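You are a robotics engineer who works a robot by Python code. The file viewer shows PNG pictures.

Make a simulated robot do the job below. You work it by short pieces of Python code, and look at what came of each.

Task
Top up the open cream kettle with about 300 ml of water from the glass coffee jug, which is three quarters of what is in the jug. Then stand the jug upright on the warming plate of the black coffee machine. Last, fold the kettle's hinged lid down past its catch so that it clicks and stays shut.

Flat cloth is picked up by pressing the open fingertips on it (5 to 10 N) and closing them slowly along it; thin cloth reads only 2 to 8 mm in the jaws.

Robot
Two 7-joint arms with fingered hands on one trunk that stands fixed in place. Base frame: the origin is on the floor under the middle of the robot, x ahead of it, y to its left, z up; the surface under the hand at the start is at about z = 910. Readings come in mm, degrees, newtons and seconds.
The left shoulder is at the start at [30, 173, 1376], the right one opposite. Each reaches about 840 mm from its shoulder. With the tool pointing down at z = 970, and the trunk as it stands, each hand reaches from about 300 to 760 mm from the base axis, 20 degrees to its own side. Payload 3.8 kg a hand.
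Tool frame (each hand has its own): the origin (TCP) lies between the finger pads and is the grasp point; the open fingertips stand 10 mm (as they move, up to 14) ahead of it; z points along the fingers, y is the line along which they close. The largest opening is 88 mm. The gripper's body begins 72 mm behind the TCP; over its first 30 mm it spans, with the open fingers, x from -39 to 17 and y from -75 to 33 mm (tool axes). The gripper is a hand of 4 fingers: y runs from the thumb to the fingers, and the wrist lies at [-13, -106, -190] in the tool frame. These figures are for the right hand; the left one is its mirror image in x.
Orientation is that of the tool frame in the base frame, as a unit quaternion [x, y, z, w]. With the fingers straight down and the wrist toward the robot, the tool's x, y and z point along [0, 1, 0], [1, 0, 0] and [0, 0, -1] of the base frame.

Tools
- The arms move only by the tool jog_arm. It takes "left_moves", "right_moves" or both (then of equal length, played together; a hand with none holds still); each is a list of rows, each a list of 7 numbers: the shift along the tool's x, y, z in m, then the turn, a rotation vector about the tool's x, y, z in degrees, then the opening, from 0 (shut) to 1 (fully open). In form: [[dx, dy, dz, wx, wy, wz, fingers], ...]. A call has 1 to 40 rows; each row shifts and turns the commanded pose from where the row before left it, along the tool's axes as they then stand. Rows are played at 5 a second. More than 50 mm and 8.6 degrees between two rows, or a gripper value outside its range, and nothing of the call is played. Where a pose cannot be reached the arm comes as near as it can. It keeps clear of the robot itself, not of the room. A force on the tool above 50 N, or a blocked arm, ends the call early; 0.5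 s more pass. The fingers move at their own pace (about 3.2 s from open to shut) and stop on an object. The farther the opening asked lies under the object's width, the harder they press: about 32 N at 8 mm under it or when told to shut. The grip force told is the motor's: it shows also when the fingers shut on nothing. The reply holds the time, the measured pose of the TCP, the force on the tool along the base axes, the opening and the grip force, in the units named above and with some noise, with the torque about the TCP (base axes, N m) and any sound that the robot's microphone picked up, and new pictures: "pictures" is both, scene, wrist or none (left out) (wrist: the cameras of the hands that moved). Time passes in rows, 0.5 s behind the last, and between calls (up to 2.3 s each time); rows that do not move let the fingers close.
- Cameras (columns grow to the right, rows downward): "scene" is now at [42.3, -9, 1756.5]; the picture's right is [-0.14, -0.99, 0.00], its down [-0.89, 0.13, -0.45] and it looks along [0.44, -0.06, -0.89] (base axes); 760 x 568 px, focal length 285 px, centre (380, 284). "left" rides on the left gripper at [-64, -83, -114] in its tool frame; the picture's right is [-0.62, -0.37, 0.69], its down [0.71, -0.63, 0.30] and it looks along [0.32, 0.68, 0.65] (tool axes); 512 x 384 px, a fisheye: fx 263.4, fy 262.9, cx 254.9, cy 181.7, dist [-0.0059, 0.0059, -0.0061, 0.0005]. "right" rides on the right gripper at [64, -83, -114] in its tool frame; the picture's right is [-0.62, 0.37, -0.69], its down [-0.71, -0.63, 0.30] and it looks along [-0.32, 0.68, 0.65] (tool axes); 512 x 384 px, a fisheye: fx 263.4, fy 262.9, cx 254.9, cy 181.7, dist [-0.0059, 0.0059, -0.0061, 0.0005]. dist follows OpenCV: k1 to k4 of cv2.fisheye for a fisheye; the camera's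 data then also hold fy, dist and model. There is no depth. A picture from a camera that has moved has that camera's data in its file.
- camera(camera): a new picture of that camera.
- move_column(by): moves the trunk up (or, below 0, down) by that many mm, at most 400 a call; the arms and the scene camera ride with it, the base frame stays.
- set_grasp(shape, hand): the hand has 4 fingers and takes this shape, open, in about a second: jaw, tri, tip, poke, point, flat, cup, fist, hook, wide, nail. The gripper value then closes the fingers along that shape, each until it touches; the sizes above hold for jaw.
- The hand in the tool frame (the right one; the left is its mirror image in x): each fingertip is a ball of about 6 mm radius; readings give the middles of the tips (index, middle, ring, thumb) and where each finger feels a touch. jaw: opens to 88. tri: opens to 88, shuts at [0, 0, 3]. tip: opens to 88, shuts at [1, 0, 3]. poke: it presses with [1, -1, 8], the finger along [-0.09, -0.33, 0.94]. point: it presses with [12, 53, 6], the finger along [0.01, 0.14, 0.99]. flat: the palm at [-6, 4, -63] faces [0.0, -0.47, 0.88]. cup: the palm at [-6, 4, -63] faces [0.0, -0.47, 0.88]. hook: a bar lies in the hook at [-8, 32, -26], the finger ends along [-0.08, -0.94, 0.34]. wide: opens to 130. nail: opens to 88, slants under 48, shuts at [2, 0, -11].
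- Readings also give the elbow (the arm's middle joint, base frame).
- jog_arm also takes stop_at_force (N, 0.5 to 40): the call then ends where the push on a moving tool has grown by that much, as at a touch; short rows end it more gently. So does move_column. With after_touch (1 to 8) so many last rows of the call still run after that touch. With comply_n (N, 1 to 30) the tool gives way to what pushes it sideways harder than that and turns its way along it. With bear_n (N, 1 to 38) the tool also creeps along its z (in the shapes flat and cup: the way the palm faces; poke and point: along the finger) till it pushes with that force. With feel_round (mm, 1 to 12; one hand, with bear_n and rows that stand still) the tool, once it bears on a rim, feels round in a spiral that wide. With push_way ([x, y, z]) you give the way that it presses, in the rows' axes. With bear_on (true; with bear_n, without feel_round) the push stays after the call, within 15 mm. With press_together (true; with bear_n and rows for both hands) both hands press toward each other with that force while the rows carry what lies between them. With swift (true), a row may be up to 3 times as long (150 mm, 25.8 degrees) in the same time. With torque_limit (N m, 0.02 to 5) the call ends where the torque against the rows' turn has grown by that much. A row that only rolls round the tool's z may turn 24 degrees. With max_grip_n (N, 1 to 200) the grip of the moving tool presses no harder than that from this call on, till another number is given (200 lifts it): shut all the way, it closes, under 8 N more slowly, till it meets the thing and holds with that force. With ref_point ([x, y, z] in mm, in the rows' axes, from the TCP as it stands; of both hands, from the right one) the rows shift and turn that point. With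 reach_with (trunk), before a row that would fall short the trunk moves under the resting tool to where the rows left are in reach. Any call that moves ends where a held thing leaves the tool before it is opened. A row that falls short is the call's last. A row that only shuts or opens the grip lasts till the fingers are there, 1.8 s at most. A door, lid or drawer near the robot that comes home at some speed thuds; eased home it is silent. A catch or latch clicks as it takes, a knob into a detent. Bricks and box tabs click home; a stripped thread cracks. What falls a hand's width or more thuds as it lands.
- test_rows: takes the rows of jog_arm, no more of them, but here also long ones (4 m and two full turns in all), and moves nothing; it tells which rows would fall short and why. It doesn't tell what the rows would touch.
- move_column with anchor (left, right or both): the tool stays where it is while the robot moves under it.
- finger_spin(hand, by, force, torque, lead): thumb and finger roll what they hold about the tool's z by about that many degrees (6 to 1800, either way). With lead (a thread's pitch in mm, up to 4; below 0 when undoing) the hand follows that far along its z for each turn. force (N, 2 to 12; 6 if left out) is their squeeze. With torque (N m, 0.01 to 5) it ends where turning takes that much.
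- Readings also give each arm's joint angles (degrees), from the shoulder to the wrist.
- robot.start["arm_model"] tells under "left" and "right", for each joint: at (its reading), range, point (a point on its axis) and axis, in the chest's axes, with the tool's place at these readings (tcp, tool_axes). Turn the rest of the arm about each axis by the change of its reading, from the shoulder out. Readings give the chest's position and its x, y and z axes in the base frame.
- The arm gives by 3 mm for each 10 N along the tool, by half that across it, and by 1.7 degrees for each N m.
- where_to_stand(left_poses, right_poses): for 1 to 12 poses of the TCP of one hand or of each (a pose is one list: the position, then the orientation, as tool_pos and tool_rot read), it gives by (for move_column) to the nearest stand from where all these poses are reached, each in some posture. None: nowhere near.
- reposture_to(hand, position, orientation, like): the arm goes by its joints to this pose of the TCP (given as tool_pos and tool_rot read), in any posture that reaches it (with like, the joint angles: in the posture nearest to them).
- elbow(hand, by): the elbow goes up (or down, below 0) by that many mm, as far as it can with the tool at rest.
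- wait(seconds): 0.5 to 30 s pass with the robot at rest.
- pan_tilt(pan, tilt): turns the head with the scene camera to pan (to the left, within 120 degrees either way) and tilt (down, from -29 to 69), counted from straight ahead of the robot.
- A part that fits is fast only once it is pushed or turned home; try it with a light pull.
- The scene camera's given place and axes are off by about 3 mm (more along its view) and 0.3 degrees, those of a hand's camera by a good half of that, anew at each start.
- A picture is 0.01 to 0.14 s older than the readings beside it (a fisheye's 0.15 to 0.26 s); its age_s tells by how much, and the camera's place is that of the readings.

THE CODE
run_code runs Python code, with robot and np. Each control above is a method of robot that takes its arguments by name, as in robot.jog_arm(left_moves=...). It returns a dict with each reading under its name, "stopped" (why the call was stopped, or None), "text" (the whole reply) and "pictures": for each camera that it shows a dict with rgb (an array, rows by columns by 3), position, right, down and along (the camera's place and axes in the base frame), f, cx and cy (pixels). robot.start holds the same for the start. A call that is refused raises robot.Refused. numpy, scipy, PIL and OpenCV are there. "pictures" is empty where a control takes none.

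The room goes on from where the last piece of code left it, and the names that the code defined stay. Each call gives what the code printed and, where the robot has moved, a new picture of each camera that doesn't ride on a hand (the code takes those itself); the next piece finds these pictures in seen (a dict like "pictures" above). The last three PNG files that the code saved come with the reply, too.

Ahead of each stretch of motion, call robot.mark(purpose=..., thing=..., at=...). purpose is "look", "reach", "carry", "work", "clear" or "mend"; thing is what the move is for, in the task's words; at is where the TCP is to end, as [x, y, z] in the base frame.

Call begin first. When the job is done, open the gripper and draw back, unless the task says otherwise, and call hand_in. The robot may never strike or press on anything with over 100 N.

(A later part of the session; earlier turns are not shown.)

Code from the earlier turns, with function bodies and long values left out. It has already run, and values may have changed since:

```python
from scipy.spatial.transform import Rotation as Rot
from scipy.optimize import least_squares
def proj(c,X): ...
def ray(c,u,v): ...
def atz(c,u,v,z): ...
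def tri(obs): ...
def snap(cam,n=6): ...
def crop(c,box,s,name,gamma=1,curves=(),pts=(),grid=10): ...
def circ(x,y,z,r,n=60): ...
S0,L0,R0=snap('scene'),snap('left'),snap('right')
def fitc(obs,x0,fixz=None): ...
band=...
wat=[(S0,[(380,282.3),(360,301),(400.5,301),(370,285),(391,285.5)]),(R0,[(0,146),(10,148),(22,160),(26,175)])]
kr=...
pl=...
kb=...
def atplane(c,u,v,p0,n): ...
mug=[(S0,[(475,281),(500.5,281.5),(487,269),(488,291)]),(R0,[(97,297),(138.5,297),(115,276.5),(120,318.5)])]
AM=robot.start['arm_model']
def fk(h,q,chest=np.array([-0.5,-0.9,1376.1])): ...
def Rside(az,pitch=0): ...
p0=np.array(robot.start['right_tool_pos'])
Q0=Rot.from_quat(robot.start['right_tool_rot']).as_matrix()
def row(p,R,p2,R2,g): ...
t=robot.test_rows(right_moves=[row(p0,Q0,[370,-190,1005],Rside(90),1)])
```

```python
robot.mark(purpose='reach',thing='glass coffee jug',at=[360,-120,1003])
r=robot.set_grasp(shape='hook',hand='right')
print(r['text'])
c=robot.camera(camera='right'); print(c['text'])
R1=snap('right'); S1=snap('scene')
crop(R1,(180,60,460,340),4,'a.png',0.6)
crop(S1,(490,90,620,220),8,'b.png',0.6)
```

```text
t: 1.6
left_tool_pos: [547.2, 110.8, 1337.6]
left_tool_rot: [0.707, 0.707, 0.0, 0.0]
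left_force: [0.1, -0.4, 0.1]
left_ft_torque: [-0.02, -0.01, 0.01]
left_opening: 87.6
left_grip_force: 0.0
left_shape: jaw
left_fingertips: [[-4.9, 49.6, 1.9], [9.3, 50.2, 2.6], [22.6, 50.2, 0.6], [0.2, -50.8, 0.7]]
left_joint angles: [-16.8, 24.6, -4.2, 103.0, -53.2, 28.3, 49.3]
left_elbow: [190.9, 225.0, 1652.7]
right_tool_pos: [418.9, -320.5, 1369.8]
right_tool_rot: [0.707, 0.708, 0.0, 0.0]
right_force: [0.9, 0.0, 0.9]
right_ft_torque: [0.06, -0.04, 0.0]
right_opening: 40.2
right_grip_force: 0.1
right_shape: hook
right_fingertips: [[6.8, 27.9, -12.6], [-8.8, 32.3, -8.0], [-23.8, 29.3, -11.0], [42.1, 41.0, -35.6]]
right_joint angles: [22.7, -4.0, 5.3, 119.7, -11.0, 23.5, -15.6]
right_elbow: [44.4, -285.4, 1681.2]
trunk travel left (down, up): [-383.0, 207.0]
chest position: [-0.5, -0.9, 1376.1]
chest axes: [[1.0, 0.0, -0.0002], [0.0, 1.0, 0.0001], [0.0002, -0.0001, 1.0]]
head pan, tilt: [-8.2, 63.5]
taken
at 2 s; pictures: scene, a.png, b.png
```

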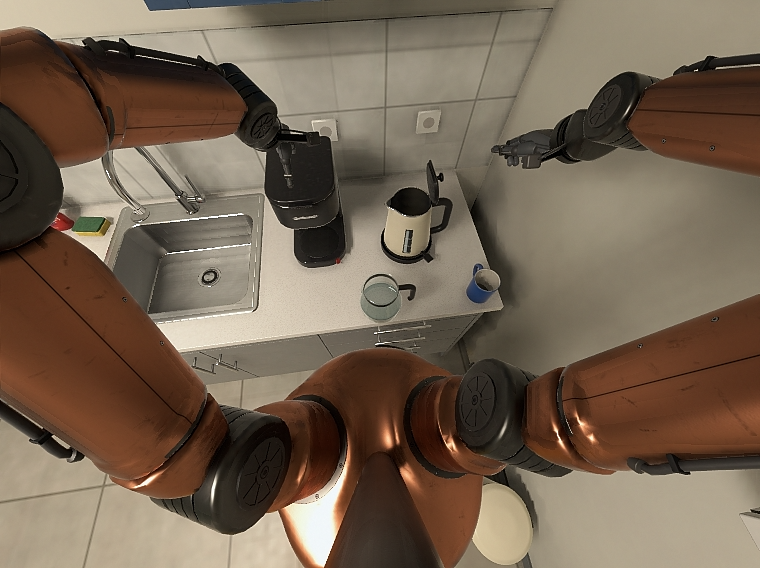

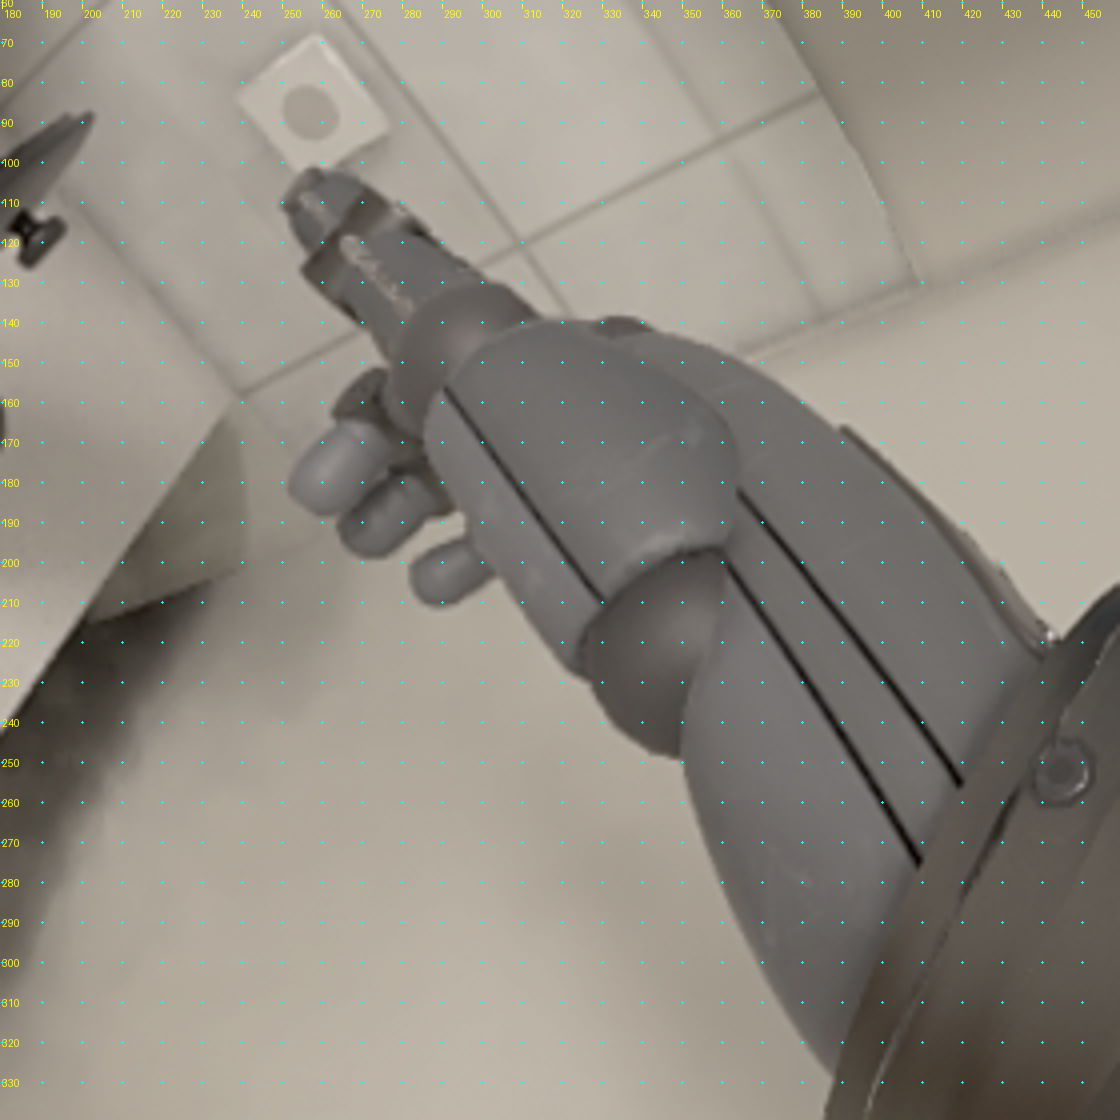

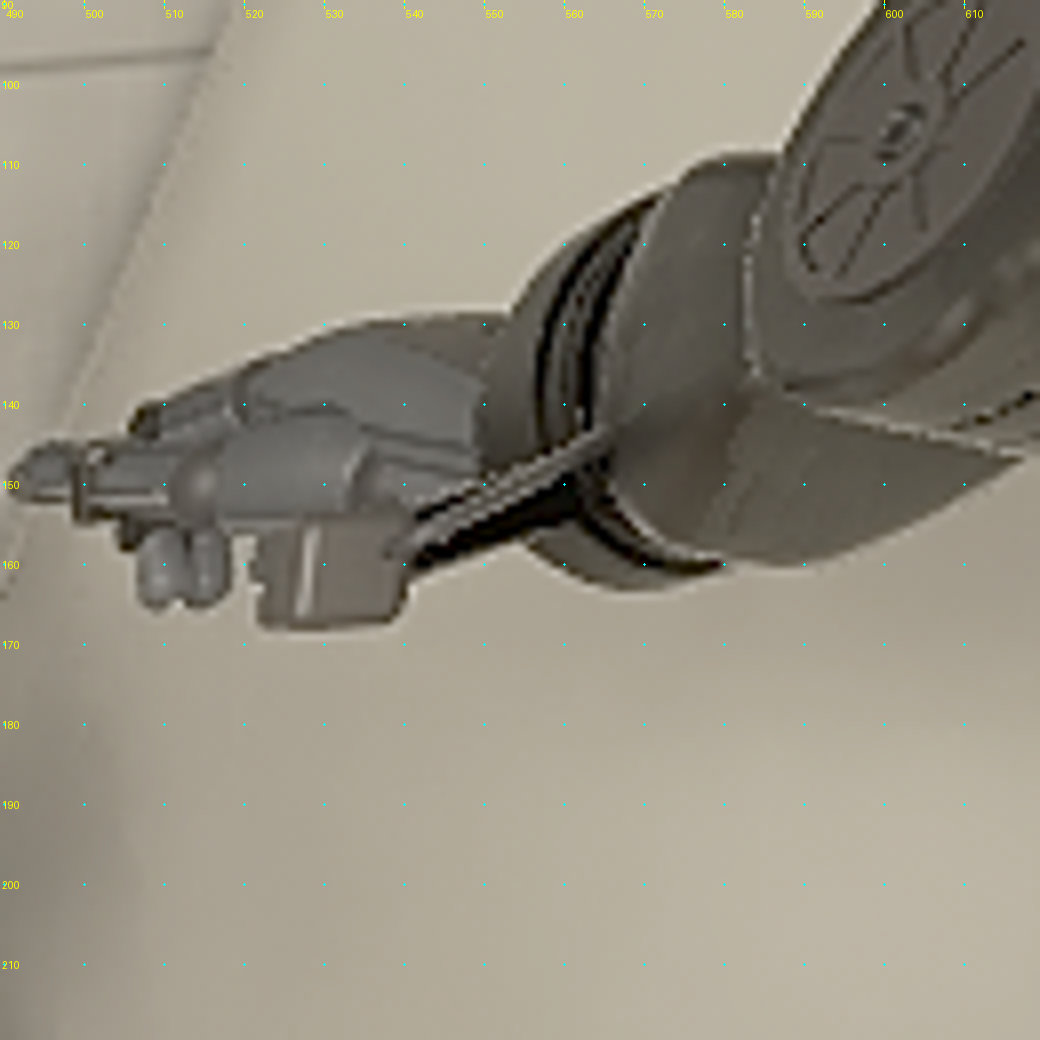

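```python
def pose(r,h='right'): return np.array(r[h+'_tool_pos']),Rot.from_quat(r[h+'_tool_rot']).as_matrix()
p,R=pose(r)
for n,o in [('th tip',[(R1,260,112),(S1,495,149)]),('th mcp',[(R1,297,150),(S1,514.5,150)]),('th cmc',[(R1,350,222),(S1,535,149)]),('idx mcp',[(R0,331,151),(S1,520,139)])]:
    X,e=tri(o); print(n,R.T@(X-p),e)
RNG=np.array(AM['right']['range'])
def ik(h,p,R,q0,chest=np.array([-0.5,-0.9,1376.1]),w=0.02):
    q0=np.array(q0,float)
    def res(q):
        a,B,_,_=fk(h,q,chest)
        return np.r_[a-p,Rot.from_matrix(B@R.T).as_rotvec(degrees=True)*4,(q-q0)*w]
    s=least_squares(res,np.clip(q0,RNG[:,0]+2.1,RNG[:,1]-2.1),bounds=(RNG[:,0]+2,RNG[:,1]-2))
    return s.x,np.linalg.norm(s.fun[:6])
def interp(p,R,p2,R2,n):
    rv=Rot.from_matrix(R.T@R2).as_rotvec()
    return [(np.array(p)+(np.array(p2)-p)*k/n,R@Rot.from_rotvec(rv*k/n).as_matrix()) for k in range(1,n+1)]
# jug frame: x to spout, z up, origin bottom centre
def Rjug(az,tilt): return Rot.from_euler('ZY',[az,tilt],degrees=True).as_matrix()
RJT=Rside(0); pJT=np.array([-96+42,17,93.]); LIP=np.array([56,0,135.])
def tool_from_jug(pj,Rj,ref=np.zeros(3)): return np.array(pj)+Rj@(pJT-ref),Rj@RJT
way=[('pre',np.array([385,-165,1060.]),Rside(85)),('grasp',*tool_from_jug([382,-59,910],Rjug(90,0))),
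('lift',*tool_from_jug([420,-80,1050],Rjug(70,0))),
('prepour',*tool_from_jug([570,-165,1165],Rjug(5,40),LIP)),
('pour',*tool_from_jug([585,-168,1145],Rjug(5,85),LIP)),
('post',*tool_from_jug([570,-165,1165],Rjug(5,40),LIP)),
('preplace',*tool_from_jug([490,20,965],Rjug(45,0))),
('place',*tool_from_jug([633,117,950],Rjug(45,0)))]
q=np.array(r['right_joint angles']); pc,Rc=p,R; rows=[]
for n,p2,R2 in way:
    for a,B in interp(pc,Rc,p2,R2,12): q,e=ik('right',a,B,q)
    rows.append(row(pc,Rc,p2,R2,1)); pc,Rc=p2,R2
    pts=fk('right',q)[2]
    print(n,p2,q,round(e,1),'elbow',pts[3],'wrist',pts[5])
print(robot.test_rows(right_moves=rows)['text'])
```

```text
th tip [ 46.57  29.43 -40.83] [0.5, 0.5]
th mcp [ 32.83  -4.27 -64.36] [0.2, 0.2]
th cmc [ 11.15 -23.8  -77.82] [1.3, 1.3]
idx mcp [ 14.99  19.53 -64.82] [0.2, 0.2]
pre [ 385. -165. 1060.] [  55.9    75.83    6.97  103.98   79.09   68.63 -102.1 ] 0.0 elbow [ 212.88 -437.23 1328.12] wrist [ 262.93 -344.89 1047.46]
grasp [ 365. -113. 1003.] [  53.34   87.43    5.69   96.18   76.58   67.71 -104.63] 0.0 elbow [ 225.3  -409.08 1268.62] wrist [ 259.07 -302.85  990.46]
lift [ 385.56 -124.93 1143.  ] [  60.52   69.13   16.83  130.34  103.32   66.51 -128.61] 0.0 elbow [ 192.38 -454.27 1362.71] wrist [ 221.1  -267.11 1130.45]
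prepour [ 457.68 -157.76 1203.53] [  56.49   85.42   40.55  142.13  162.    113.   -170.  ] 115.0 elbow [ 227.06 -415.34 1287.25] wrist [ 230.99 -127.36 1204.5 ]
pour [ 532.29 -155.55 1250.92] [-44.15  52.86 -42.76  91.2  150.13 -54.73 -61.99] 0.0 elbow [ 241.5   -71.68 1599.01] wrist [ 494.11  -52.56 1438.94]
post [ 457.68 -157.76 1203.53] [-80.95  94.24 -71.29 137.   162.    13.96 -10.88] 0.0 elbow [ 112.67  130.26 1450.1 ] wrist [ 295.52  -65.58 1315.9 ]
preplace [ 439.8    -6.16 1058.  ] [-110.08  116.    -52.97  125.52  162.     11.27   32.38] 156.9 elbow [ -40.62  137.18 1319.2 ] wrist [ 224.68   56.54 1205.58]
place [ 582.8    90.84 1043.  ] [-74.07 116.   -69.78  88.61 162.    13.1   13.94] 138.7 elbow [ 139.1   126.24 1323.94] wrist [ 404.93   86.56 1191.45]
right hand would fall short: row 4, 5, 6, 7 (row 4: joint 4 at its end (1 is at the shoulder); short by 62.0 mm and 48.0 degrees; another posture of the arm reaches the last pose; with reach_with the robot looks for a place from which the rows are in reach)
right fingertips at the last pose, as now bent (base frame): [[594.0, 61.0, 1050.0], [600.0, 62.0, 1034.0], [596.0, 62.0, 1019.0], [587.0, 36.0, 1085.0]]
at 2 s; pictures: scene
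```

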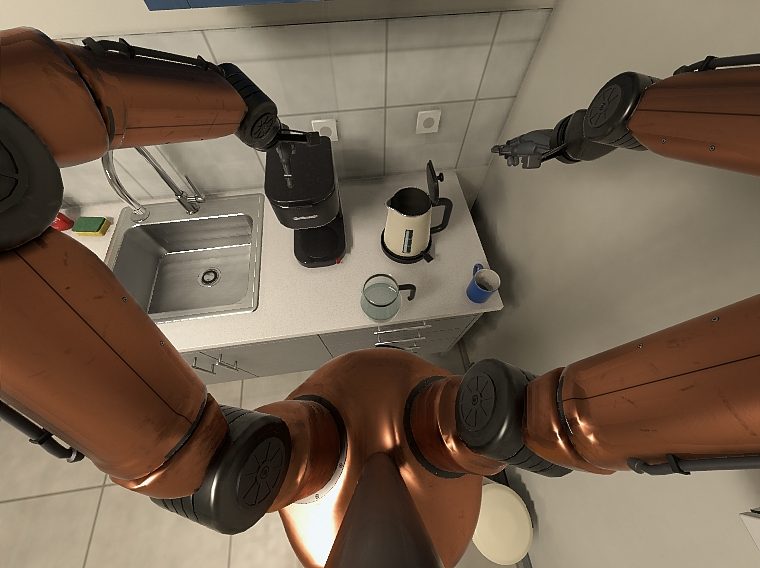

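```python
def ikm(h,p,R,q0,dz=0,w=0.03,wl=3):
    chest=np.array([-0.5,-0.9,1376.1+dz]); q0=np.array(q0,float)
    def res(q):
        a,B,pts,_=fk(h,q,chest)
        m=np.minimum(q-RNG[:,0],RNG[:,1]-q)
        return np.r_[(a-p)*3,Rot.from_matrix(B@R.T).as_rotvec(degrees=True)*12,(q-q0)*w,wl*np.exp(-m/15)]
    s=least_squares(res,np.clip(q0,RNG[:,0]+2.1,RNG[:,1]-2.1),bounds=(RNG[:,0]+2,RNG[:,1]-2))
    return s.x,np.linalg.norm(s.fun[:6])/3,fk(h,s.x,chest)[2]
way=[('pre',np.array([385,-165,1060.]),Rside(85)),('grasp',*tool_from_jug([382,-59,910],Rjug(90,0))),
('lift',*tool_from_jug([420,-70,1000],Rjug(70,0))),
('lift2',*tool_from_jug([450,-110,1080],Rjug(35,15))),
('prepour',*tool_from_jug([570,-165,1190],Rjug(5,45),LIP)),
('pour0',*tool_from_jug([580,-168,1160],Rjug(5,60),LIP)),
('pour',*tool_from_jug([585,-168,1145],Rjug(5,85),LIP)),
('post',*tool_from_jug([570,-165,1190],Rjug(5,45),LIP)),
('mid',*tool_from_jug([460,-80,1060],Rjug(30,10))),
('preplace',*tool_from_jug([490,20,965],Rjug(45,0))),
('place',*tool_from_jug([633,117,950],Rjug(45,0)))]
for dz in [0,100,-100]:
    print('dz',dz)
    q=np.array([55.9,75.8,7,104,-101,-68.6,78]); pc,Rc=way[0][1:]
    for n,p2,R2 in way:
        for a,B in interp(pc,Rc,p2,R2,4): q,e,pts=ikm('right',a,B,q,dz)
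        pc,Rc=p2,R2
        print(n,p2.round(),q.round(),round(e,1),'elbow',pts[3].round(),'wrist',pts[5].round())
```

```text
dz 0
pre [ 385. -165. 1060.] [  57.   76.    8.  104. -102.  -68.   78.] 0.0 elbow [ 209. -439. 1327.] wrist [ 263. -345. 1047.]
grasp [ 365. -113. 1003.] [  54.   88.    7.   96. -104.  -67.   76.] 0.0 elbow [ 222. -411. 1267.] wrist [ 259. -303.  990.]
lift [ 386. -115. 1093.] [ 61.  78.  15. 122. -80. -66.  51.] 0.0 elbow [ 193. -447. 1311.] wrist [ 221. -257. 1080.]
lift2 [ 417. -112. 1184.] [  54.   83.   36.  145.  -27. -101.    8.] 15.7 elbow [ 238. -411. 1302.] wrist [ 212. -129. 1205.]
prepour [ 461. -157. 1238.] [-36.  38. -18. 135.  73. -57.  38.] 0.0 elbow [ 217. -139. 1638.] wrist [ 310.  -64. 1363.]
pour0 [ 487. -159. 1234.] [-32.  37. -17. 122.  94. -51.   5.] 0.0 elbow [ 223. -153. 1636.] wrist [ 373.  -63. 1392.]
pour [ 532. -156. 1251.] [-21.  45.  -6.  91. 123. -69. -45.] 0.0 elbow [ 266. -165. 1598.] wrist [ 494.  -53. 1439.]
post [ 461. -157. 1238.] [-29.  37. -11. 135.  73. -61.  37.] 0.0 elbow [ 225. -160. 1635.] wrist [ 310.  -64. 1363.]
mid [ 419.  -84. 1161.] [-46.  85. -27. 141.  43. -97. 114.] 0.0 elbow [ 267.   34. 1448.] wrist [ 203.  -87. 1181.]
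preplace [ 440.   -6. 1058.] [ -45.  109.  -28.  113.   41. -102.  118.] 0.0 elbow [ 249.   57. 1318.] wrist [ 231.  -66. 1045.]
place [ 583.   91. 1043.] [-26. 103. -15.  77.  21. -82.  84.] 0.0 elbow [ 308.  -20. 1318.] wrist [ 374.   31. 1030.]
dz 100
pre [ 385. -165. 1060.] [  56.   93.    4.   81. -105.  -72.   83.] 0.0 elbow [ 209. -405. 1336.] wrist [ 263. -345. 1047.]
grasp [ 365. -113. 1003.] [  53.  106.    2.   68. -107.  -74.   84.] 0.0 elbow [ 212. -358. 1281.] wrist [ 259. -303.  990.]
lift [ 386. -115. 1093.] [ 59.  93.   9. 101. -85. -71.  58.] 0.0 elbow [ 201. -411. 1337.] wrist [ 221. -257. 1080.]
lift2 [ 417. -112. 1184.] [ 62.  94.  28. 133. -40. -92.   8.] 0.0 elbow [ 195. -411. 1330.] wrist [ 204. -132. 1221.]
prepour [ 461. -157. 1238.] [  65.  116.   70.  133.  -11. -113.  -40.] 33.3 elbow [ 179. -352. 1250.] wrist [ 303.  -97. 1346.]
pour0 [ 487. -159. 1234.] [  33.   73.   54.  120.   53. -105.    1.] 0.0 elbow [ 309. -337. 1494.] wrist [ 373.  -63. 1392.]
pour [ 532. -156. 1251.] [ 11.  61.  34.  92.  91. -87. -28.] 0.0 elbow [ 325. -253. 1584.] wrist [ 494.  -53. 1439.]
post [ 461. -157. 1238.] [  5.  58.  19. 131.  56. -87.  40.] 0.0 elbow [ 319. -239. 1607.] wrist [ 310.  -64. 1363.]
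mid [ 419.  -84. 1161.] [ -38.  102.  -24.  124.   45. -100.  113.] 0.0 elbow [ 282.   27. 1447.] wrist [ 203.  -87. 1182.]
preplace [ 440.   -6. 1058.] [ -15.  116.  -17.   90.   15. -110.   91.] 0.0 elbow [ 298.  -58. 1337.] wrist [ 231.  -66. 1045.]
place [ 583.   91. 1043.] [ -7. 116.  -0.  57.  -1. -77.  70.] 18.5 elbow [ 301.  -85. 1325.] wrist [ 371.   23. 1054.]
dz -100
pre [ 385. -165. 1060.] [ 56.  59.  11. 121. -97. -66.  78.] 0.0 elbow [ 199. -447. 1322.] wrist [ 263. -345. 1047.]
grasp [ 365. -113. 1003.] [ 54.  71.  10. 116. -99. -63.  72.] 0.0 elbow [ 220. -436. 1256.] wrist [ 259. -303.  990.]
lift [ 386. -115. 1093.] [ 59.  62.  20. 139. -70. -67.  50.] 0.0 elbow [ 195. -451. 1307.] wrist [ 221. -257. 1080.]
lift2 [ 417. -112. 1184.] [-68.  81. -56. 145.  28. -70. 125.] 65.2 elbow [ 175.   85. 1406.] wrist [ 255. -100. 1184.]
prepour [ 461. -157. 1238.] [-74.  32. -56. 133.  95. -41.  14.] 0.0 elbow [ 110. -106. 1583.] wrist [ 310.  -64. 1363.]
pour0 [ 487. -159. 1234.] [-60.  31. -46. 118. 117. -46. -21.] 0.0 elbow [ 144. -124. 1576.] wrist [ 373.  -63. 1392.]
pour [ 532. -156. 1251.] [-35.  39. -24.  84. 136. -74. -61.] 0.0 elbow [ 223. -139. 1534.] wrist [ 494.  -53. 1439.]
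post [ 461. -157. 1238.] [-51.  22. -29. 133.  89. -55.  14.] 0.0 elbow [ 136. -173. 1582.] wrist [ 310.  -64. 1363.]
mid [ 419.  -84. 1161.] [-70.  80. -43. 145.  46. -73. 119.] 33.9 elbow [ 163.   91. 1407.] wrist [ 224.  -61. 1157.]
preplace [ 440.   -6. 1058.] [-61.  99. -35. 130.  43. -94. 129.] 0.0 elbow [ 200.  101. 1293.] wrist [ 231.  -66. 1045.]
place [ 583.   91. 1043.] [-47.  93. -32.  95.  33. -75. 101.] 0.0 elbow [ 263.   48. 1308.] wrist [ 374.   31. 1030.]
at 2 s; pictures: none, as the robot has not moved
```

```python
pre=np.array([385,-190,1050.]); Rpre=Rside(72)
qpre,e,pts=ikm('right',pre,Rpre,[57,76,8,104,-102,-68,78]); print(qpre,e,pts[3],pts[5])
q0=np.array(r['right_joint angles'])
for s in np.linspace(0,1,11):
    a,B,pts,_=fk('right',q0+(qpre-q0)*s)
    print(round(s,1),a.round(),'knuckle',(a+B@[-10,62,-35]).round(),'elbow',pts[3].round(),'wrist',pts[5].round(),'flange',pts[6].round())
way=[('pre',pre,Rpre),('grasp',*tool_from_jug([382,-59,910],Rjug(90,0))),
('lift',*tool_from_jug([440,-50,990],Rjug(75,0))),
('lift2',*tool_from_jug([490,-50,1060],Rjug(40,5))),
('lift3',*tool_from_jug([475,-100,1110],Rjug(15,25))),
('prepour',*tool_from_jug([580,-165,1175],Rjug(5,45),LIP)),
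('pour0',*tool_from_jug([580,-168,1160],Rjug(5,60),LIP)),
('pour',*tool_from_jug([585,-168,1145],Rjug(5,85),LIP)),
('post',*tool_from_jug([580,-165,1175],Rjug(5,45),LIP)),
('mid',*tool_from_jug([475,-100,1110],Rjug(20,25))),
('mid2',*tool_from_jug([490,-40,1030],Rjug(45,0))),
('preplace',*tool_from_jug([530,-5,965],Rjug(55,0))),
('place',*tool_from_jug([633,117,950],Rjug(55,0)))]
for dz in [0,50]:
    print('dz',dz)
    q=qpre; pc,Rc=way[0][1:]
    for n,p2,R2 in way:
        for a,B in interp(pc,Rc,p2,R2,4): q,e,pts=ikm('right',a,B,q,dz,w=0.1)
        pc,Rc=p2,R2
        print(n,p2.round(),q.round(),round(e,1),'elbow',pts[3].round(),'wrist',pts[5].round())
```

```text
[ 63.61  77.97   9.73 107.44 -93.13 -68.79  68.63] 0.0008192453821700718 [ 178.01 -454.56 1309.23] [ 225.59 -337.82 1037.37]
0.0 [ 419. -321. 1370.] knuckle [ 481. -331. 1405.] elbow [  42. -287. 1680.] wrist [ 313. -334. 1560.] flange [ 355. -334. 1504.]
0.1 [ 446. -348. 1325.] knuckle [ 506. -363. 1361.] elbow [  83. -306. 1668.] wrist [ 335. -351. 1512.] flange [ 379. -355. 1457.]
0.2 [ 468. -366. 1277.] knuckle [ 526. -384. 1315.] elbow [ 120. -327. 1648.] wrist [ 350. -367. 1461.] flange [ 395. -372. 1407.]
0.3 [ 483. -372. 1228.] knuckle [ 539. -395. 1267.] elbow [ 151. -349. 1621.] wrist [ 357. -381. 1405.] flange [ 405. -384. 1354.]
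0.4 [ 491. -368. 1179.] knuckle [ 544. -395. 1218.] elbow [ 176. -372. 1587.] wrist [ 357. -393. 1348.] flange [ 406. -391. 1299.]
0.5 [ 491. -352. 1133.] knuckle [ 542. -385. 1171.] elbow [ 194. -395. 1548.] wrist [ 348. -399. 1290.] flange [ 400. -391. 1244.]
0.6 [ 482. -327. 1093.] knuckle [ 532. -366. 1128.] elbow [ 205. -415. 1504.] wrist [ 333. -401. 1233.] flange [ 387. -385. 1192.]
0.7 [ 467. -294. 1064.] knuckle [ 515. -340. 1091.] elbow [ 208. -433. 1457.] wrist [ 311. -396. 1178.] flange [ 367. -371. 1143.]
0.8 [ 444. -258. 1047.] knuckle [ 492. -309. 1064.] elbow [ 204. -446. 1408.] wrist [ 285. -384. 1126.] flange [ 342. -352. 1101.]
0.9 [ 417. -222. 1042.] knuckle [ 464. -275. 1046.] elbow [ 194. -453. 1358.] wrist [ 256. -364. 1079.] flange [ 314. -327. 1065.]
1.0 [ 385. -190. 1050.] knuckle [ 433. -242. 1040.] elbow [ 178. -455. 1309.] wrist [ 226. -338. 1037.] flange [ 283. -298. 1037.]
dz 0
pre [ 385. -190. 1050.] [ 64.  78.  10. 107. -93. -69.  69.] 0.0 elbow [ 178. -455. 1309.] wrist [ 226. -338. 1037.]
grasp [ 365. -113. 1003.] [  54.   87.    6.   96. -104.  -67.   75.] 0.0 elbow [ 223. -410. 1268.] wrist [ 259. -303.  990.]
lift [ 410.  -98. 1083.] [ 56.  80.  16. 116. -82. -63.  57.] 0.0 elbow [ 217. -430. 1309.] wrist [ 258. -254. 1070.]
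lift2 [ 444.  -66. 1157.] [ 51.  90.  34. 135. -38. -94.  13.] 0.0 elbow [ 245. -388. 1264.] wrist [ 230. -107. 1161.]
lift3 [ 461.  -86. 1217.] [  55.  116.   68.  139.  -24. -113.  -36.] 20.3 elbow [ 218. -323. 1159.] wrist [ 264.  -51. 1275.]
prepour [ 471. -157. 1223.] [  62.  116.   84.  137.   -8. -113.  -51.] 59.1 elbow [ 195. -348. 1159.] wrist [ 309. -117. 1311.]
pour0 [ 487. -159. 1234.] [  32.   62.   65.  122.   66. -107.   -5.] 0.0 elbow [ 293. -343. 1463.] wrist [ 373.  -63. 1392.]
pour [ 532. -156. 1251.] [  17.   58.   53.   91.   89. -102.  -36.] 0.0 elbow [ 309. -280. 1501.] wrist [ 494.  -53. 1439.]
post [ 471. -157. 1223.] [ 22.  52.  45. 133.  60. -97.  22.] 0.0 elbow [ 288. -309. 1518.] wrist [ 320.  -64. 1348.]
mid [ 460.  -87. 1217.] [   8.   58.   29.  141.   36. -104.   44.] 0.0 elbow [ 319. -248. 1501.] wrist [ 257.  -48. 1286.]
mid2 [ 440.  -66. 1123.] [  20.   82.    5.  128.  -28. -112.   52.] 0.0 elbow [ 336. -276. 1347.] wrist [ 231. -125. 1110.]
preplace [ 485.  -39. 1058.] [ 24.  89.   6. 108. -39. -93.  55.] 0.0 elbow [ 326. -282. 1304.] wrist [ 289. -134. 1045.]
place [ 588.   83. 1043.] [ 10. 101.  17.  78. -27. -75.  56.] 0.0 elbow [ 336. -180. 1272.] wrist [ 392.  -12. 1030.]
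dz 50
pre [ 385. -190. 1050.] [ 63.  86.   8.  97. -95. -70.  71.] 0.0 elbow [ 179. -440. 1315.] wrist [ 226. -338. 1037.]
grasp [ 365. -113. 1003.] [  53.   96.    4.   84. -106.  -70.   79.] 0.0 elbow [ 220. -388. 1275.] wrist [ 259. -303.  990.]
lift [ 410.  -98. 1083.] [ 56.  87.  14. 106. -86. -64.  60.] 0.0 elbow [ 215. -417. 1318.] wrist [ 258. -254. 1070.]
lift2 [ 444.  -66. 1157.] [ 55.  97.  30. 127. -45. -90.  14.] 0.0 elbow [ 226. -384. 1276.] wrist [ 230. -107. 1161.]
lift3 [ 461.  -86. 1217.] [  56.  116.   60.  134.  -27. -113.  -29.] 8.2 elbow [ 213. -324. 1205.] wrist [ 263.  -39. 1282.]
prepour [ 471. -157. 1223.] [  63.  116.   76.  134.  -10. -113.  -45.] 42.2 elbow [ 188. -349. 1204.] wrist [ 312. -104. 1324.]
pour0 [ 487. -159. 1234.] [  36.   74.   65.  122.   54. -113.   -6.] 0.1 elbow [ 302. -350. 1440.] wrist [ 373.  -63. 1392.]
pour [ 532. -156. 1251.] [  20.   65.   54.   92.   83. -102.  -32.] 0.0 elbow [ 321. -286. 1513.] wrist [ 494.  -53. 1439.]
post [ 471. -157. 1223.] [  24.   61.   41.  131.   52. -100.   24.] 0.0 elbow [ 309. -311. 1519.] wrist [ 320.  -64. 1348.]
mid [ 460.  -87. 1217.] [   8.   67.   22.  137.   30. -107.   48.] 0.0 elbow [ 338. -234. 1507.] wrist [ 257.  -48. 1286.]
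mid2 [ 440.  -66. 1123.] [  21.   90.    2.  119.  -30. -111.   54.] 0.0 elbow [ 332. -267. 1355.] wrist [ 231. -125. 1110.]
preplace [ 485.  -39. 1058.] [ 24.  97.   3.  97. -40. -93.  59.] 0.0 elbow [ 319. -266. 1313.] wrist [ 289. -134. 1045.]
place [ 588.   83. 1043.] [  8. 110.  14.  65. -29. -73.  62.] 0.0 elbow [ 319. -158. 1282.] wrist [ 392.  -12. 1030.]
at 2 s; pictures: none, as the robot has not moved
```

```python
def show(r,h='right'):
    print({k:v for k,v in r.items() if (k.startswith(h) or not k.startswith(('left','right'))) and k not in('text','pictures','chest axes')})
robot.mark(purpose='reach',thing='glass coffee jug',at=list(pre))
r=robot.reposture_to(hand='right',position=list(pre),orientation=list(Rot.from_matrix(Rpre).as_quat()),like=[float(v) for v in qpre])
show(r)
R2=snap('right'); S2=snap('scene')
crop(R2,(0,0,512,384),2,'a.png',0.8,grid=0)
crop(S2,(350,240,520,380),7,'b.png',0.7)
```

```text
{'stopped': None, 't': 4.9, 'right_tool_pos': [384.7, -189.8, 1049.0], 'right_tool_rot': [0.573, 0.415, 0.571, -0.417], 'right_force': [0.3, 0.1, -0.1], 'right_ft_torque': [0.0, -0.04, -0.03], 'right_opening': 40.2, 'right_grip_force': 0.0, 'right_shape': 'hook', 'right_fingertips': [[6.8, 27.9, -12.6], [-9.7, 31.7, -8.1], [-24.1, 26.1, -13.3], [40.4, 39.9, -35.1]], 'right_joint angles': [63.1, 77.6, 9.1, 107.8, -92.6, -69.4, 68.6], 'right_elbow': [178.2, -451.0, 1310.2], 'trunk travel left (down, up)': [-383.0, 207.0], 'chest position': [0.4, -0.1, 1375.9], 'head pan, tilt': [-8.2, 63.5]}
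at 5 s; pictures: scene, a.png, b.png
```

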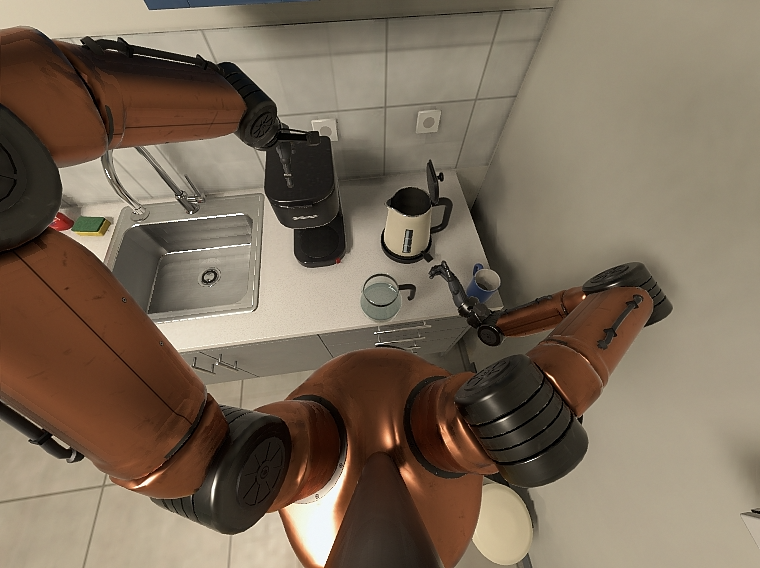

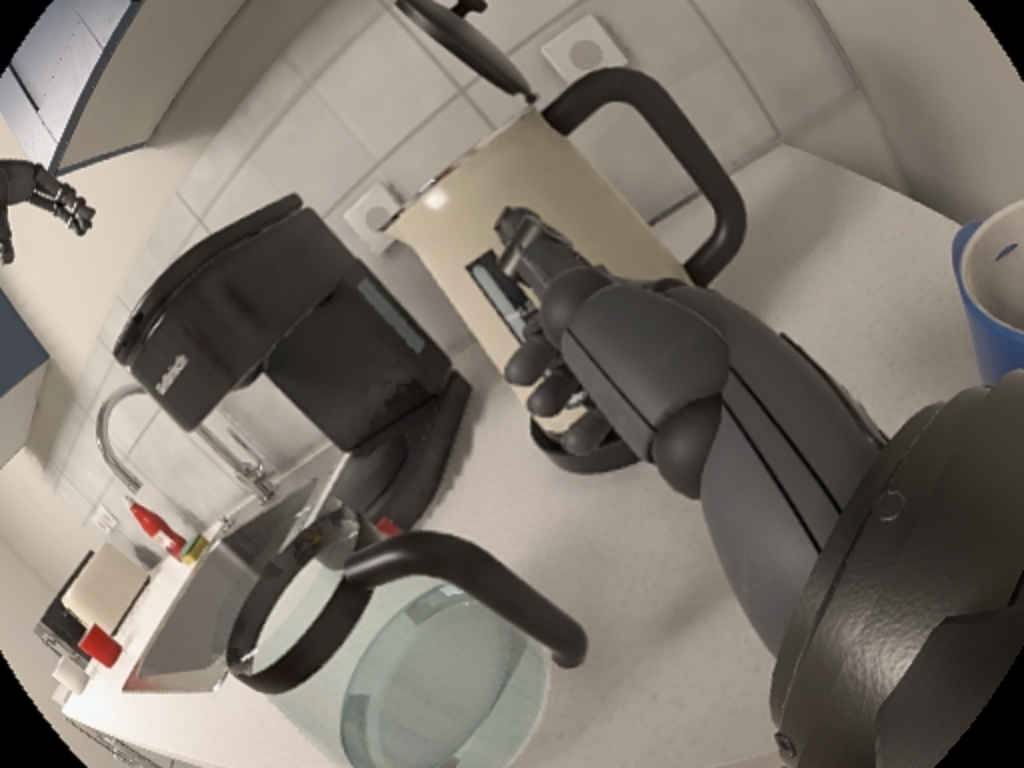

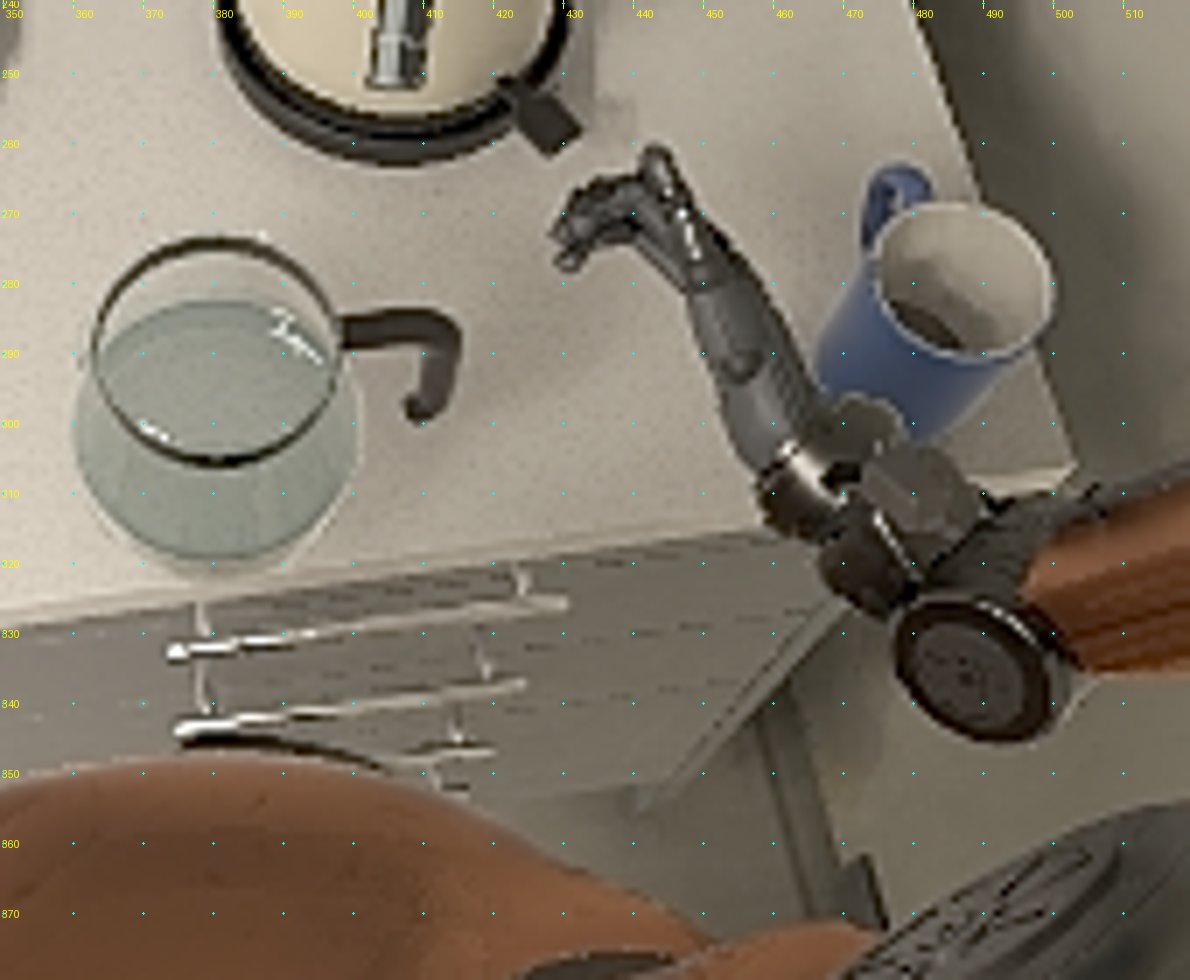

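```python
R2=snap('right',12)
crop(R2,(95,235,315,384),6,'a.png',0.7,curves=[circ(382.4,-59,1032.5,48.4),circ(382.4,-59,954.6,61.9)])
crop(R2,(180,0,390,160),6,'b.png',0.6,curves=[circ(607,-183,1125,55)])
crop(R2,(45,85,245,285),6,'c.png',0.5,curves=[circ(633,117,950,64.5)])
```

```text
at 5 s; pictures: a.png, b.png, c.png
```

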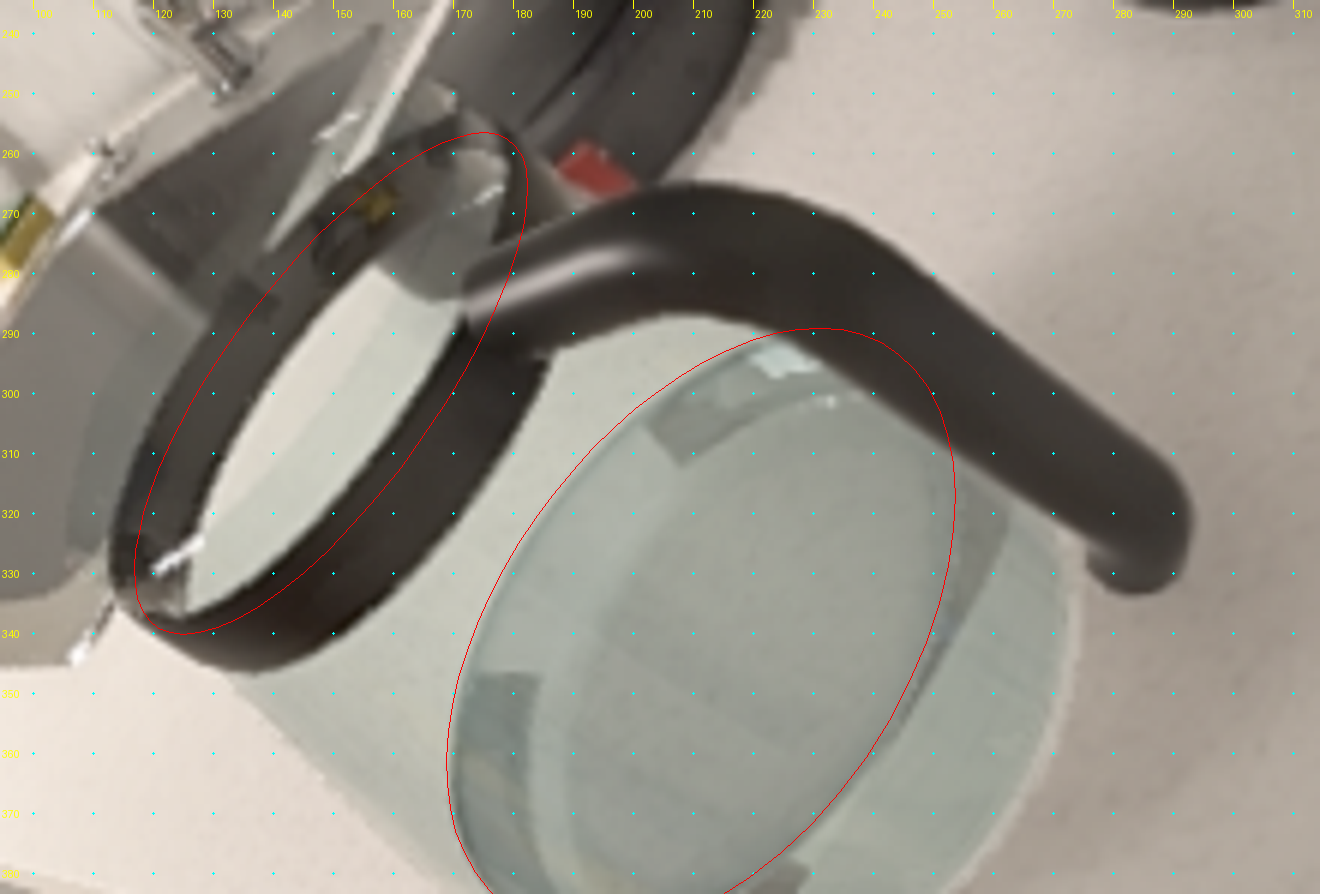

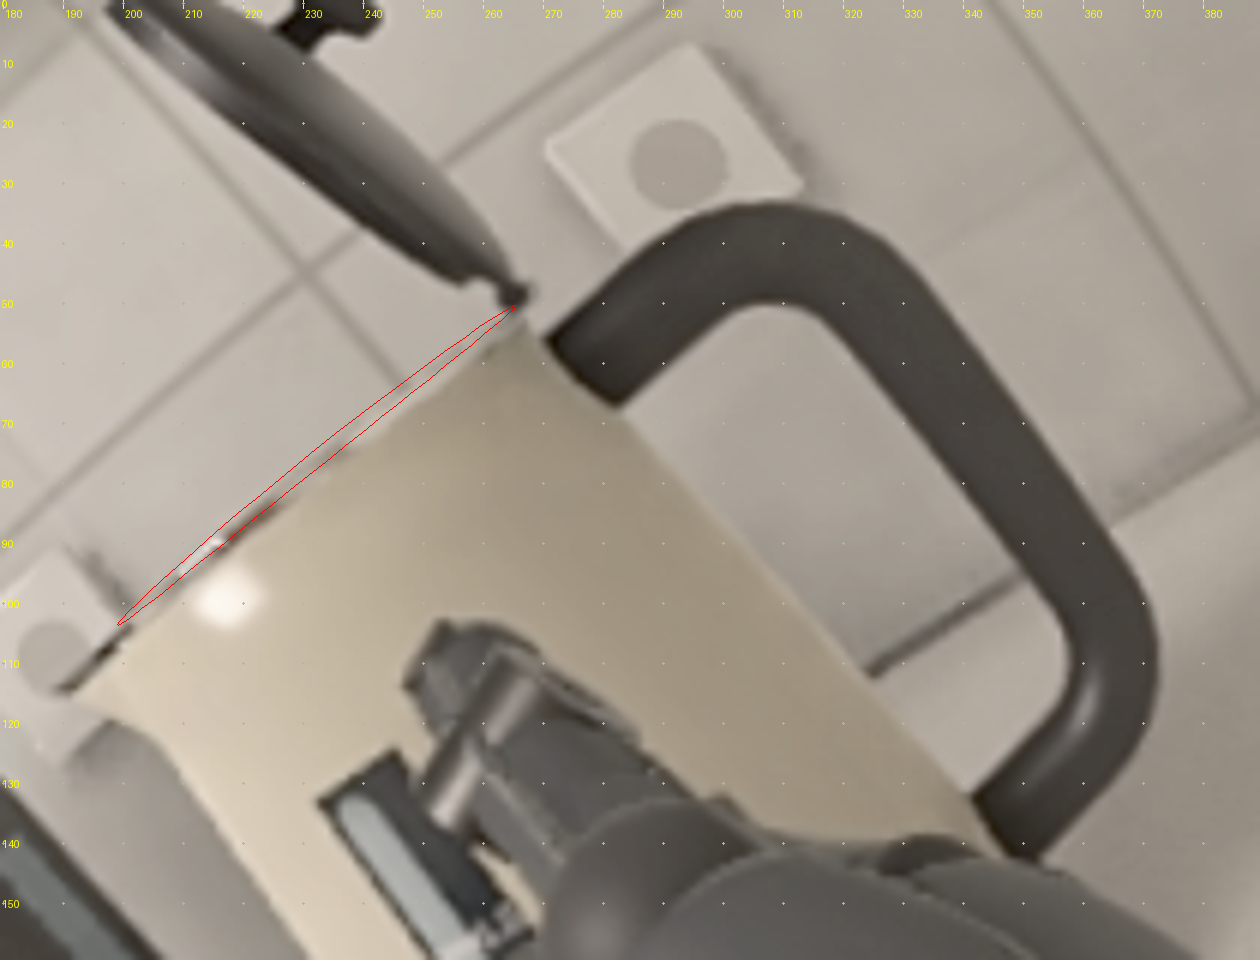

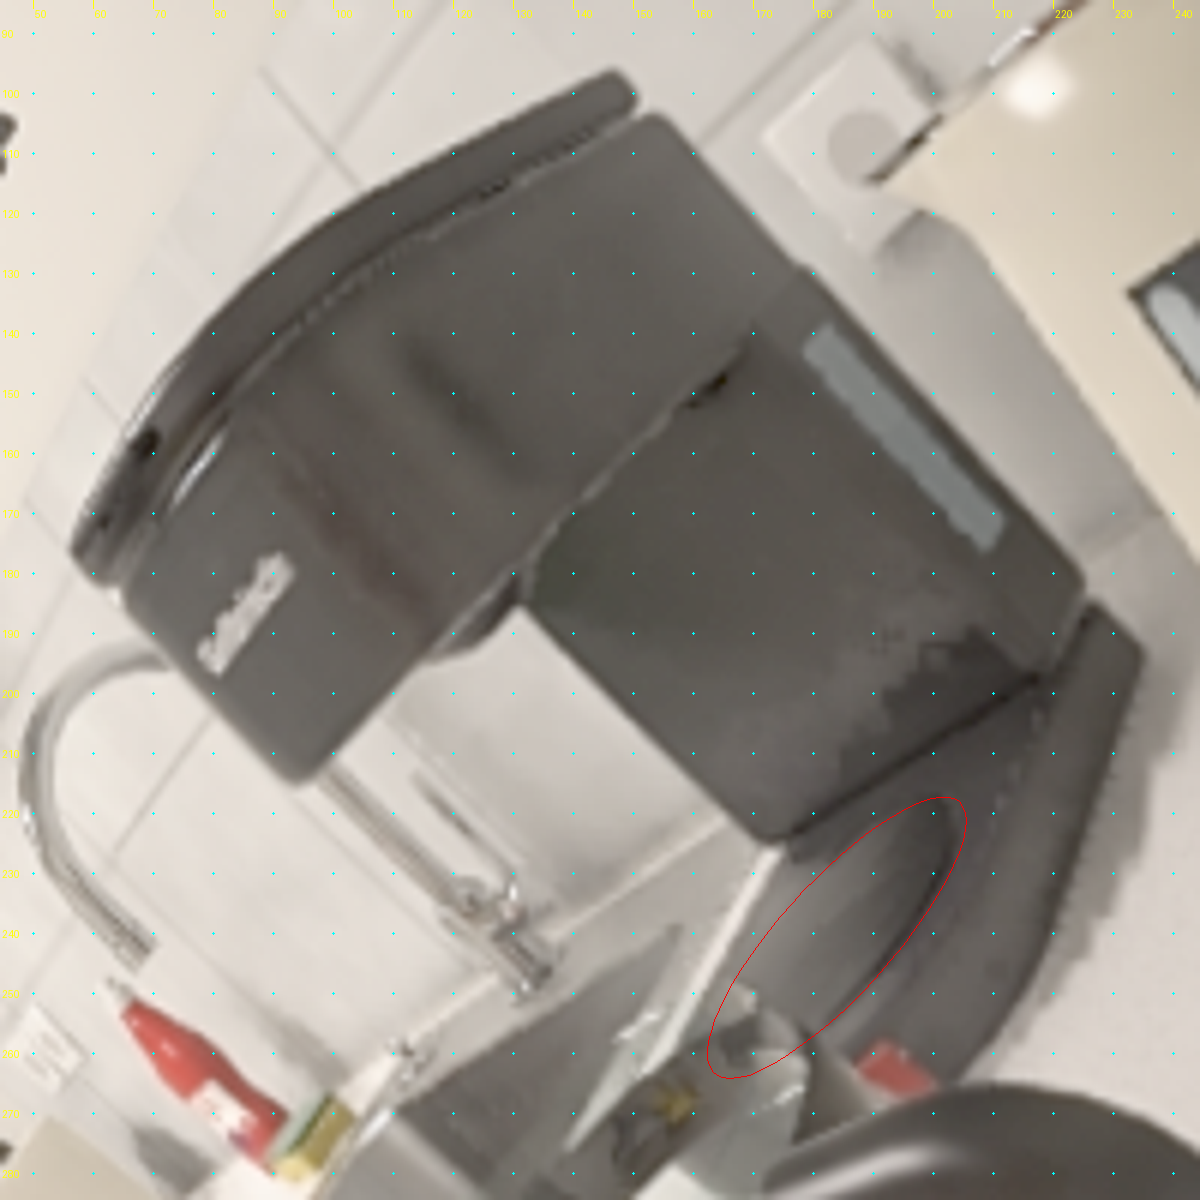

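```python
print(R2['position'])
bt=[(R2,[(113,328),(116,313),(128,289),(147,270),(160,259),(170,254.5),(179,259),(179,272),(168,294),(155,312),(140,329),(123,338)]),(S0,[(380,273.5),(362.7,288.5),(380,304.4),(398,289)]),(R0,[(0,132.7),(10.5,139.3)])]
print('band top',fitc(bt,[390,-60,1035,48]))
bb=[(R2,[(187,293),(180,307),(170,321),(158,335),(147,343),(137,346.5),(131,309),(143,292),(156,279)]),(S0,[(380,275.7),(380,306.6)]),(R0,[(0,136.5)])]
print('band bottom',fitc(bb,[390,-60,1035,48]))
print('water',fitc(wat+[(R2,[(169.7,360),(174,340),(186,318),(200,303.5),(215,293.5),(245,352),(235,366.5),(172,377)])],[390,-60,950,60]))
print('kettle rim',fitc(kr+[(R2,[(265,53),(240,72),(220,86.5)])],[600,-170,1130,55]) )
print('plate',fitc(pl+[(R2,[(203,222),(200,233),(190,246),(182,254)])],[620,120,940,60]))
print('spout',tri([(S0,385.5,203.5),(R0,109,79),(R2,189.5,114.5),(L0,456,107)]))
print('hinge',tri([(S0,432,201.5),(R2,265,49)]))
print('knob stem',tri([(S0,437.5,177),(R0,185,116),(R2,230,4)]))
print('red',tri([(S0,337.5,260.5),(R0,31,92),(L0,424,241),(R2,193.5,263)]))
print('logo',tri([(S0,316.5,215.2),(R0,38.5,6),(L0,378,233),(R2,92,177.5)]),tri([(S0,293,218),(L0,338,270),(R2,79,195.5)]))
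print('tower corner',tri([(R0,93,64.5),(R2,218,197.5)]))
def closest(c,u,v,xy):
    w=ray(c,u,v); t=(np.array(xy)-c['position'][:2])@w[:2]/(w[:2]@w[:2]); return c['position']+t*w
print('nozzle',closest(R2,125,191.5,[633,117]),'head',atplane(R2,100,210,[560,0,0],[1,0,0]),atplane(R2,113,196,[560,0,0],[1,0,0]),'top',closest(R2,72,150,[560,80]))
sil=[(133,348),(143,358.5),(155,370),(166,381),(274.5,338),(273,350),(268,362),(260,374),(253,383),(270,321),(183,258),(191,267.5)]
for z in range(905,1035,10):
    print(z,min(np.hypot(*(atz(R2,u,v,z)[:2]-[382.4,-59])) for u,v in sil).round(1),end=' | ')
print()
for u,v in [(177,286),(195,278.5),(210,275.5),(225,278.5),(240,287),(260,302.5),(280,316.5),(285,323),(282,327)]: print(atplane(R2,u,v,[382,0,0],[1,0,0]))
print('bar edges',[atz(R2,u,v,1000) for u,v in[(253,283),(241,302)]])
crop(R2,(95,235,205,360),10,'a.png',0.7)
```

```text
[ 270.3 -271.9 1114.5]
band top (array([ 382.16,  -58.75, 1036.79,   49.26]), array([0.4, 0.2, 1.3, 1. , 0.7, 0.8, 0. , 1.3, 0.3, 0.3, 0.5, 0.3, 0. , 0.1, 0.9, 0.2, 0.4, 0.3]))
band bottom (array([ 382.3 ,  -57.91, 1022.26,   49.2 ]), array([0.5, 0.4, 0.2, 0.3, 0.1, 0.5, 1.1, 0.1, 1.1, 0.2, 0.7, 0. ]))
water (array([382.61, -58.72, 953.85,  61.99]), array([0.1, 0.1, 0.1, 0.1, 0.2, 0.1, 0.3, 0.2, 0.1, 0.3, 0.2, 0.3, 0.1, 0.1, 0.3, 0.1, 0.4]))
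kettle rim (array([ 611.22, -186.07, 1123.94,   55.1 ]), array([0.7, 0. , 0.9, 1.2, 0.4, 0.3, 0.9, 1.4, 1.6, 0.5, 0.6, 2.9, 2.1, 0.8, 0.5, 0.6, 2.5, 3.2, 3.2, 0.3, 1.6, 0.4, 0.3, 0.5]))
plate (array([631.36, 115.81, 952.98,  63.94]), array([0.2, 0.5, 0.1, 0.4, 0.2, 0.3, 1.5, 0.4, 0.5, 0.7, 0.1, 1.3, 0.6, 0. , 1.2, 1.9, 1.4, 0.2, 0. , 0.1]))
spout (array([ 608.37, -102.79, 1125.01]), [4.1, 3.1, 2.9, 3.5])
hinge (array([ 595.17, -240.37, 1126.38]), [0.4, 0.4])
knob stem (array([ 609.24, -243.48, 1202.11]), [2.9, 1.7, 1.5])
red (array([557.21,  61.94, 935.4 ]), [1.8, 1.7, 3.3, 0.9])
logo (array([ 559.41,   87.17, 1163.64]), [1.6, 2.6, 3.0, 1.3]) (array([ 558.81,  150.17, 1164.17]), [3.0, 2.4, 2.8])
tower corner (array([723.28,  35.7 , 955.47]), [3.4, 3.4])
nozzle [ 624.44  124.64 1104.83] head [ 560.    139.37 1115.94] [ 560.     82.71 1115.72] top [ 559.16   80.69 1221.37]
905 45.2 | 915 54.4 | 925 60.8 | 935 66.5 | 945 73.3 | 955 71.5 | 965 65.1 | 975 62.7 | 985 58.5 | 995 58.0 | 1005 53.3 | 1015 49.1 | 1025 51.5 | 
[ 382.   -105.86 1031.83]
[ 382.   -128.84 1032.1 ]
[ 382.   -142.61 1029.47]
[ 382.   -150.39 1021.86]
[ 382.   -153.42 1009.07]
[ 382.   -153.6   985.89]
[ 382.   -154.58  960.62]
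[ 382.   -151.71  949.07]
[ 382.   -145.19  944.03]
bar edges [array([ 390.82, -156.56, 1000.  ]), array([ 375.75, -147.89, 1000.  ])]
at 5 s; pictures: a.png
```

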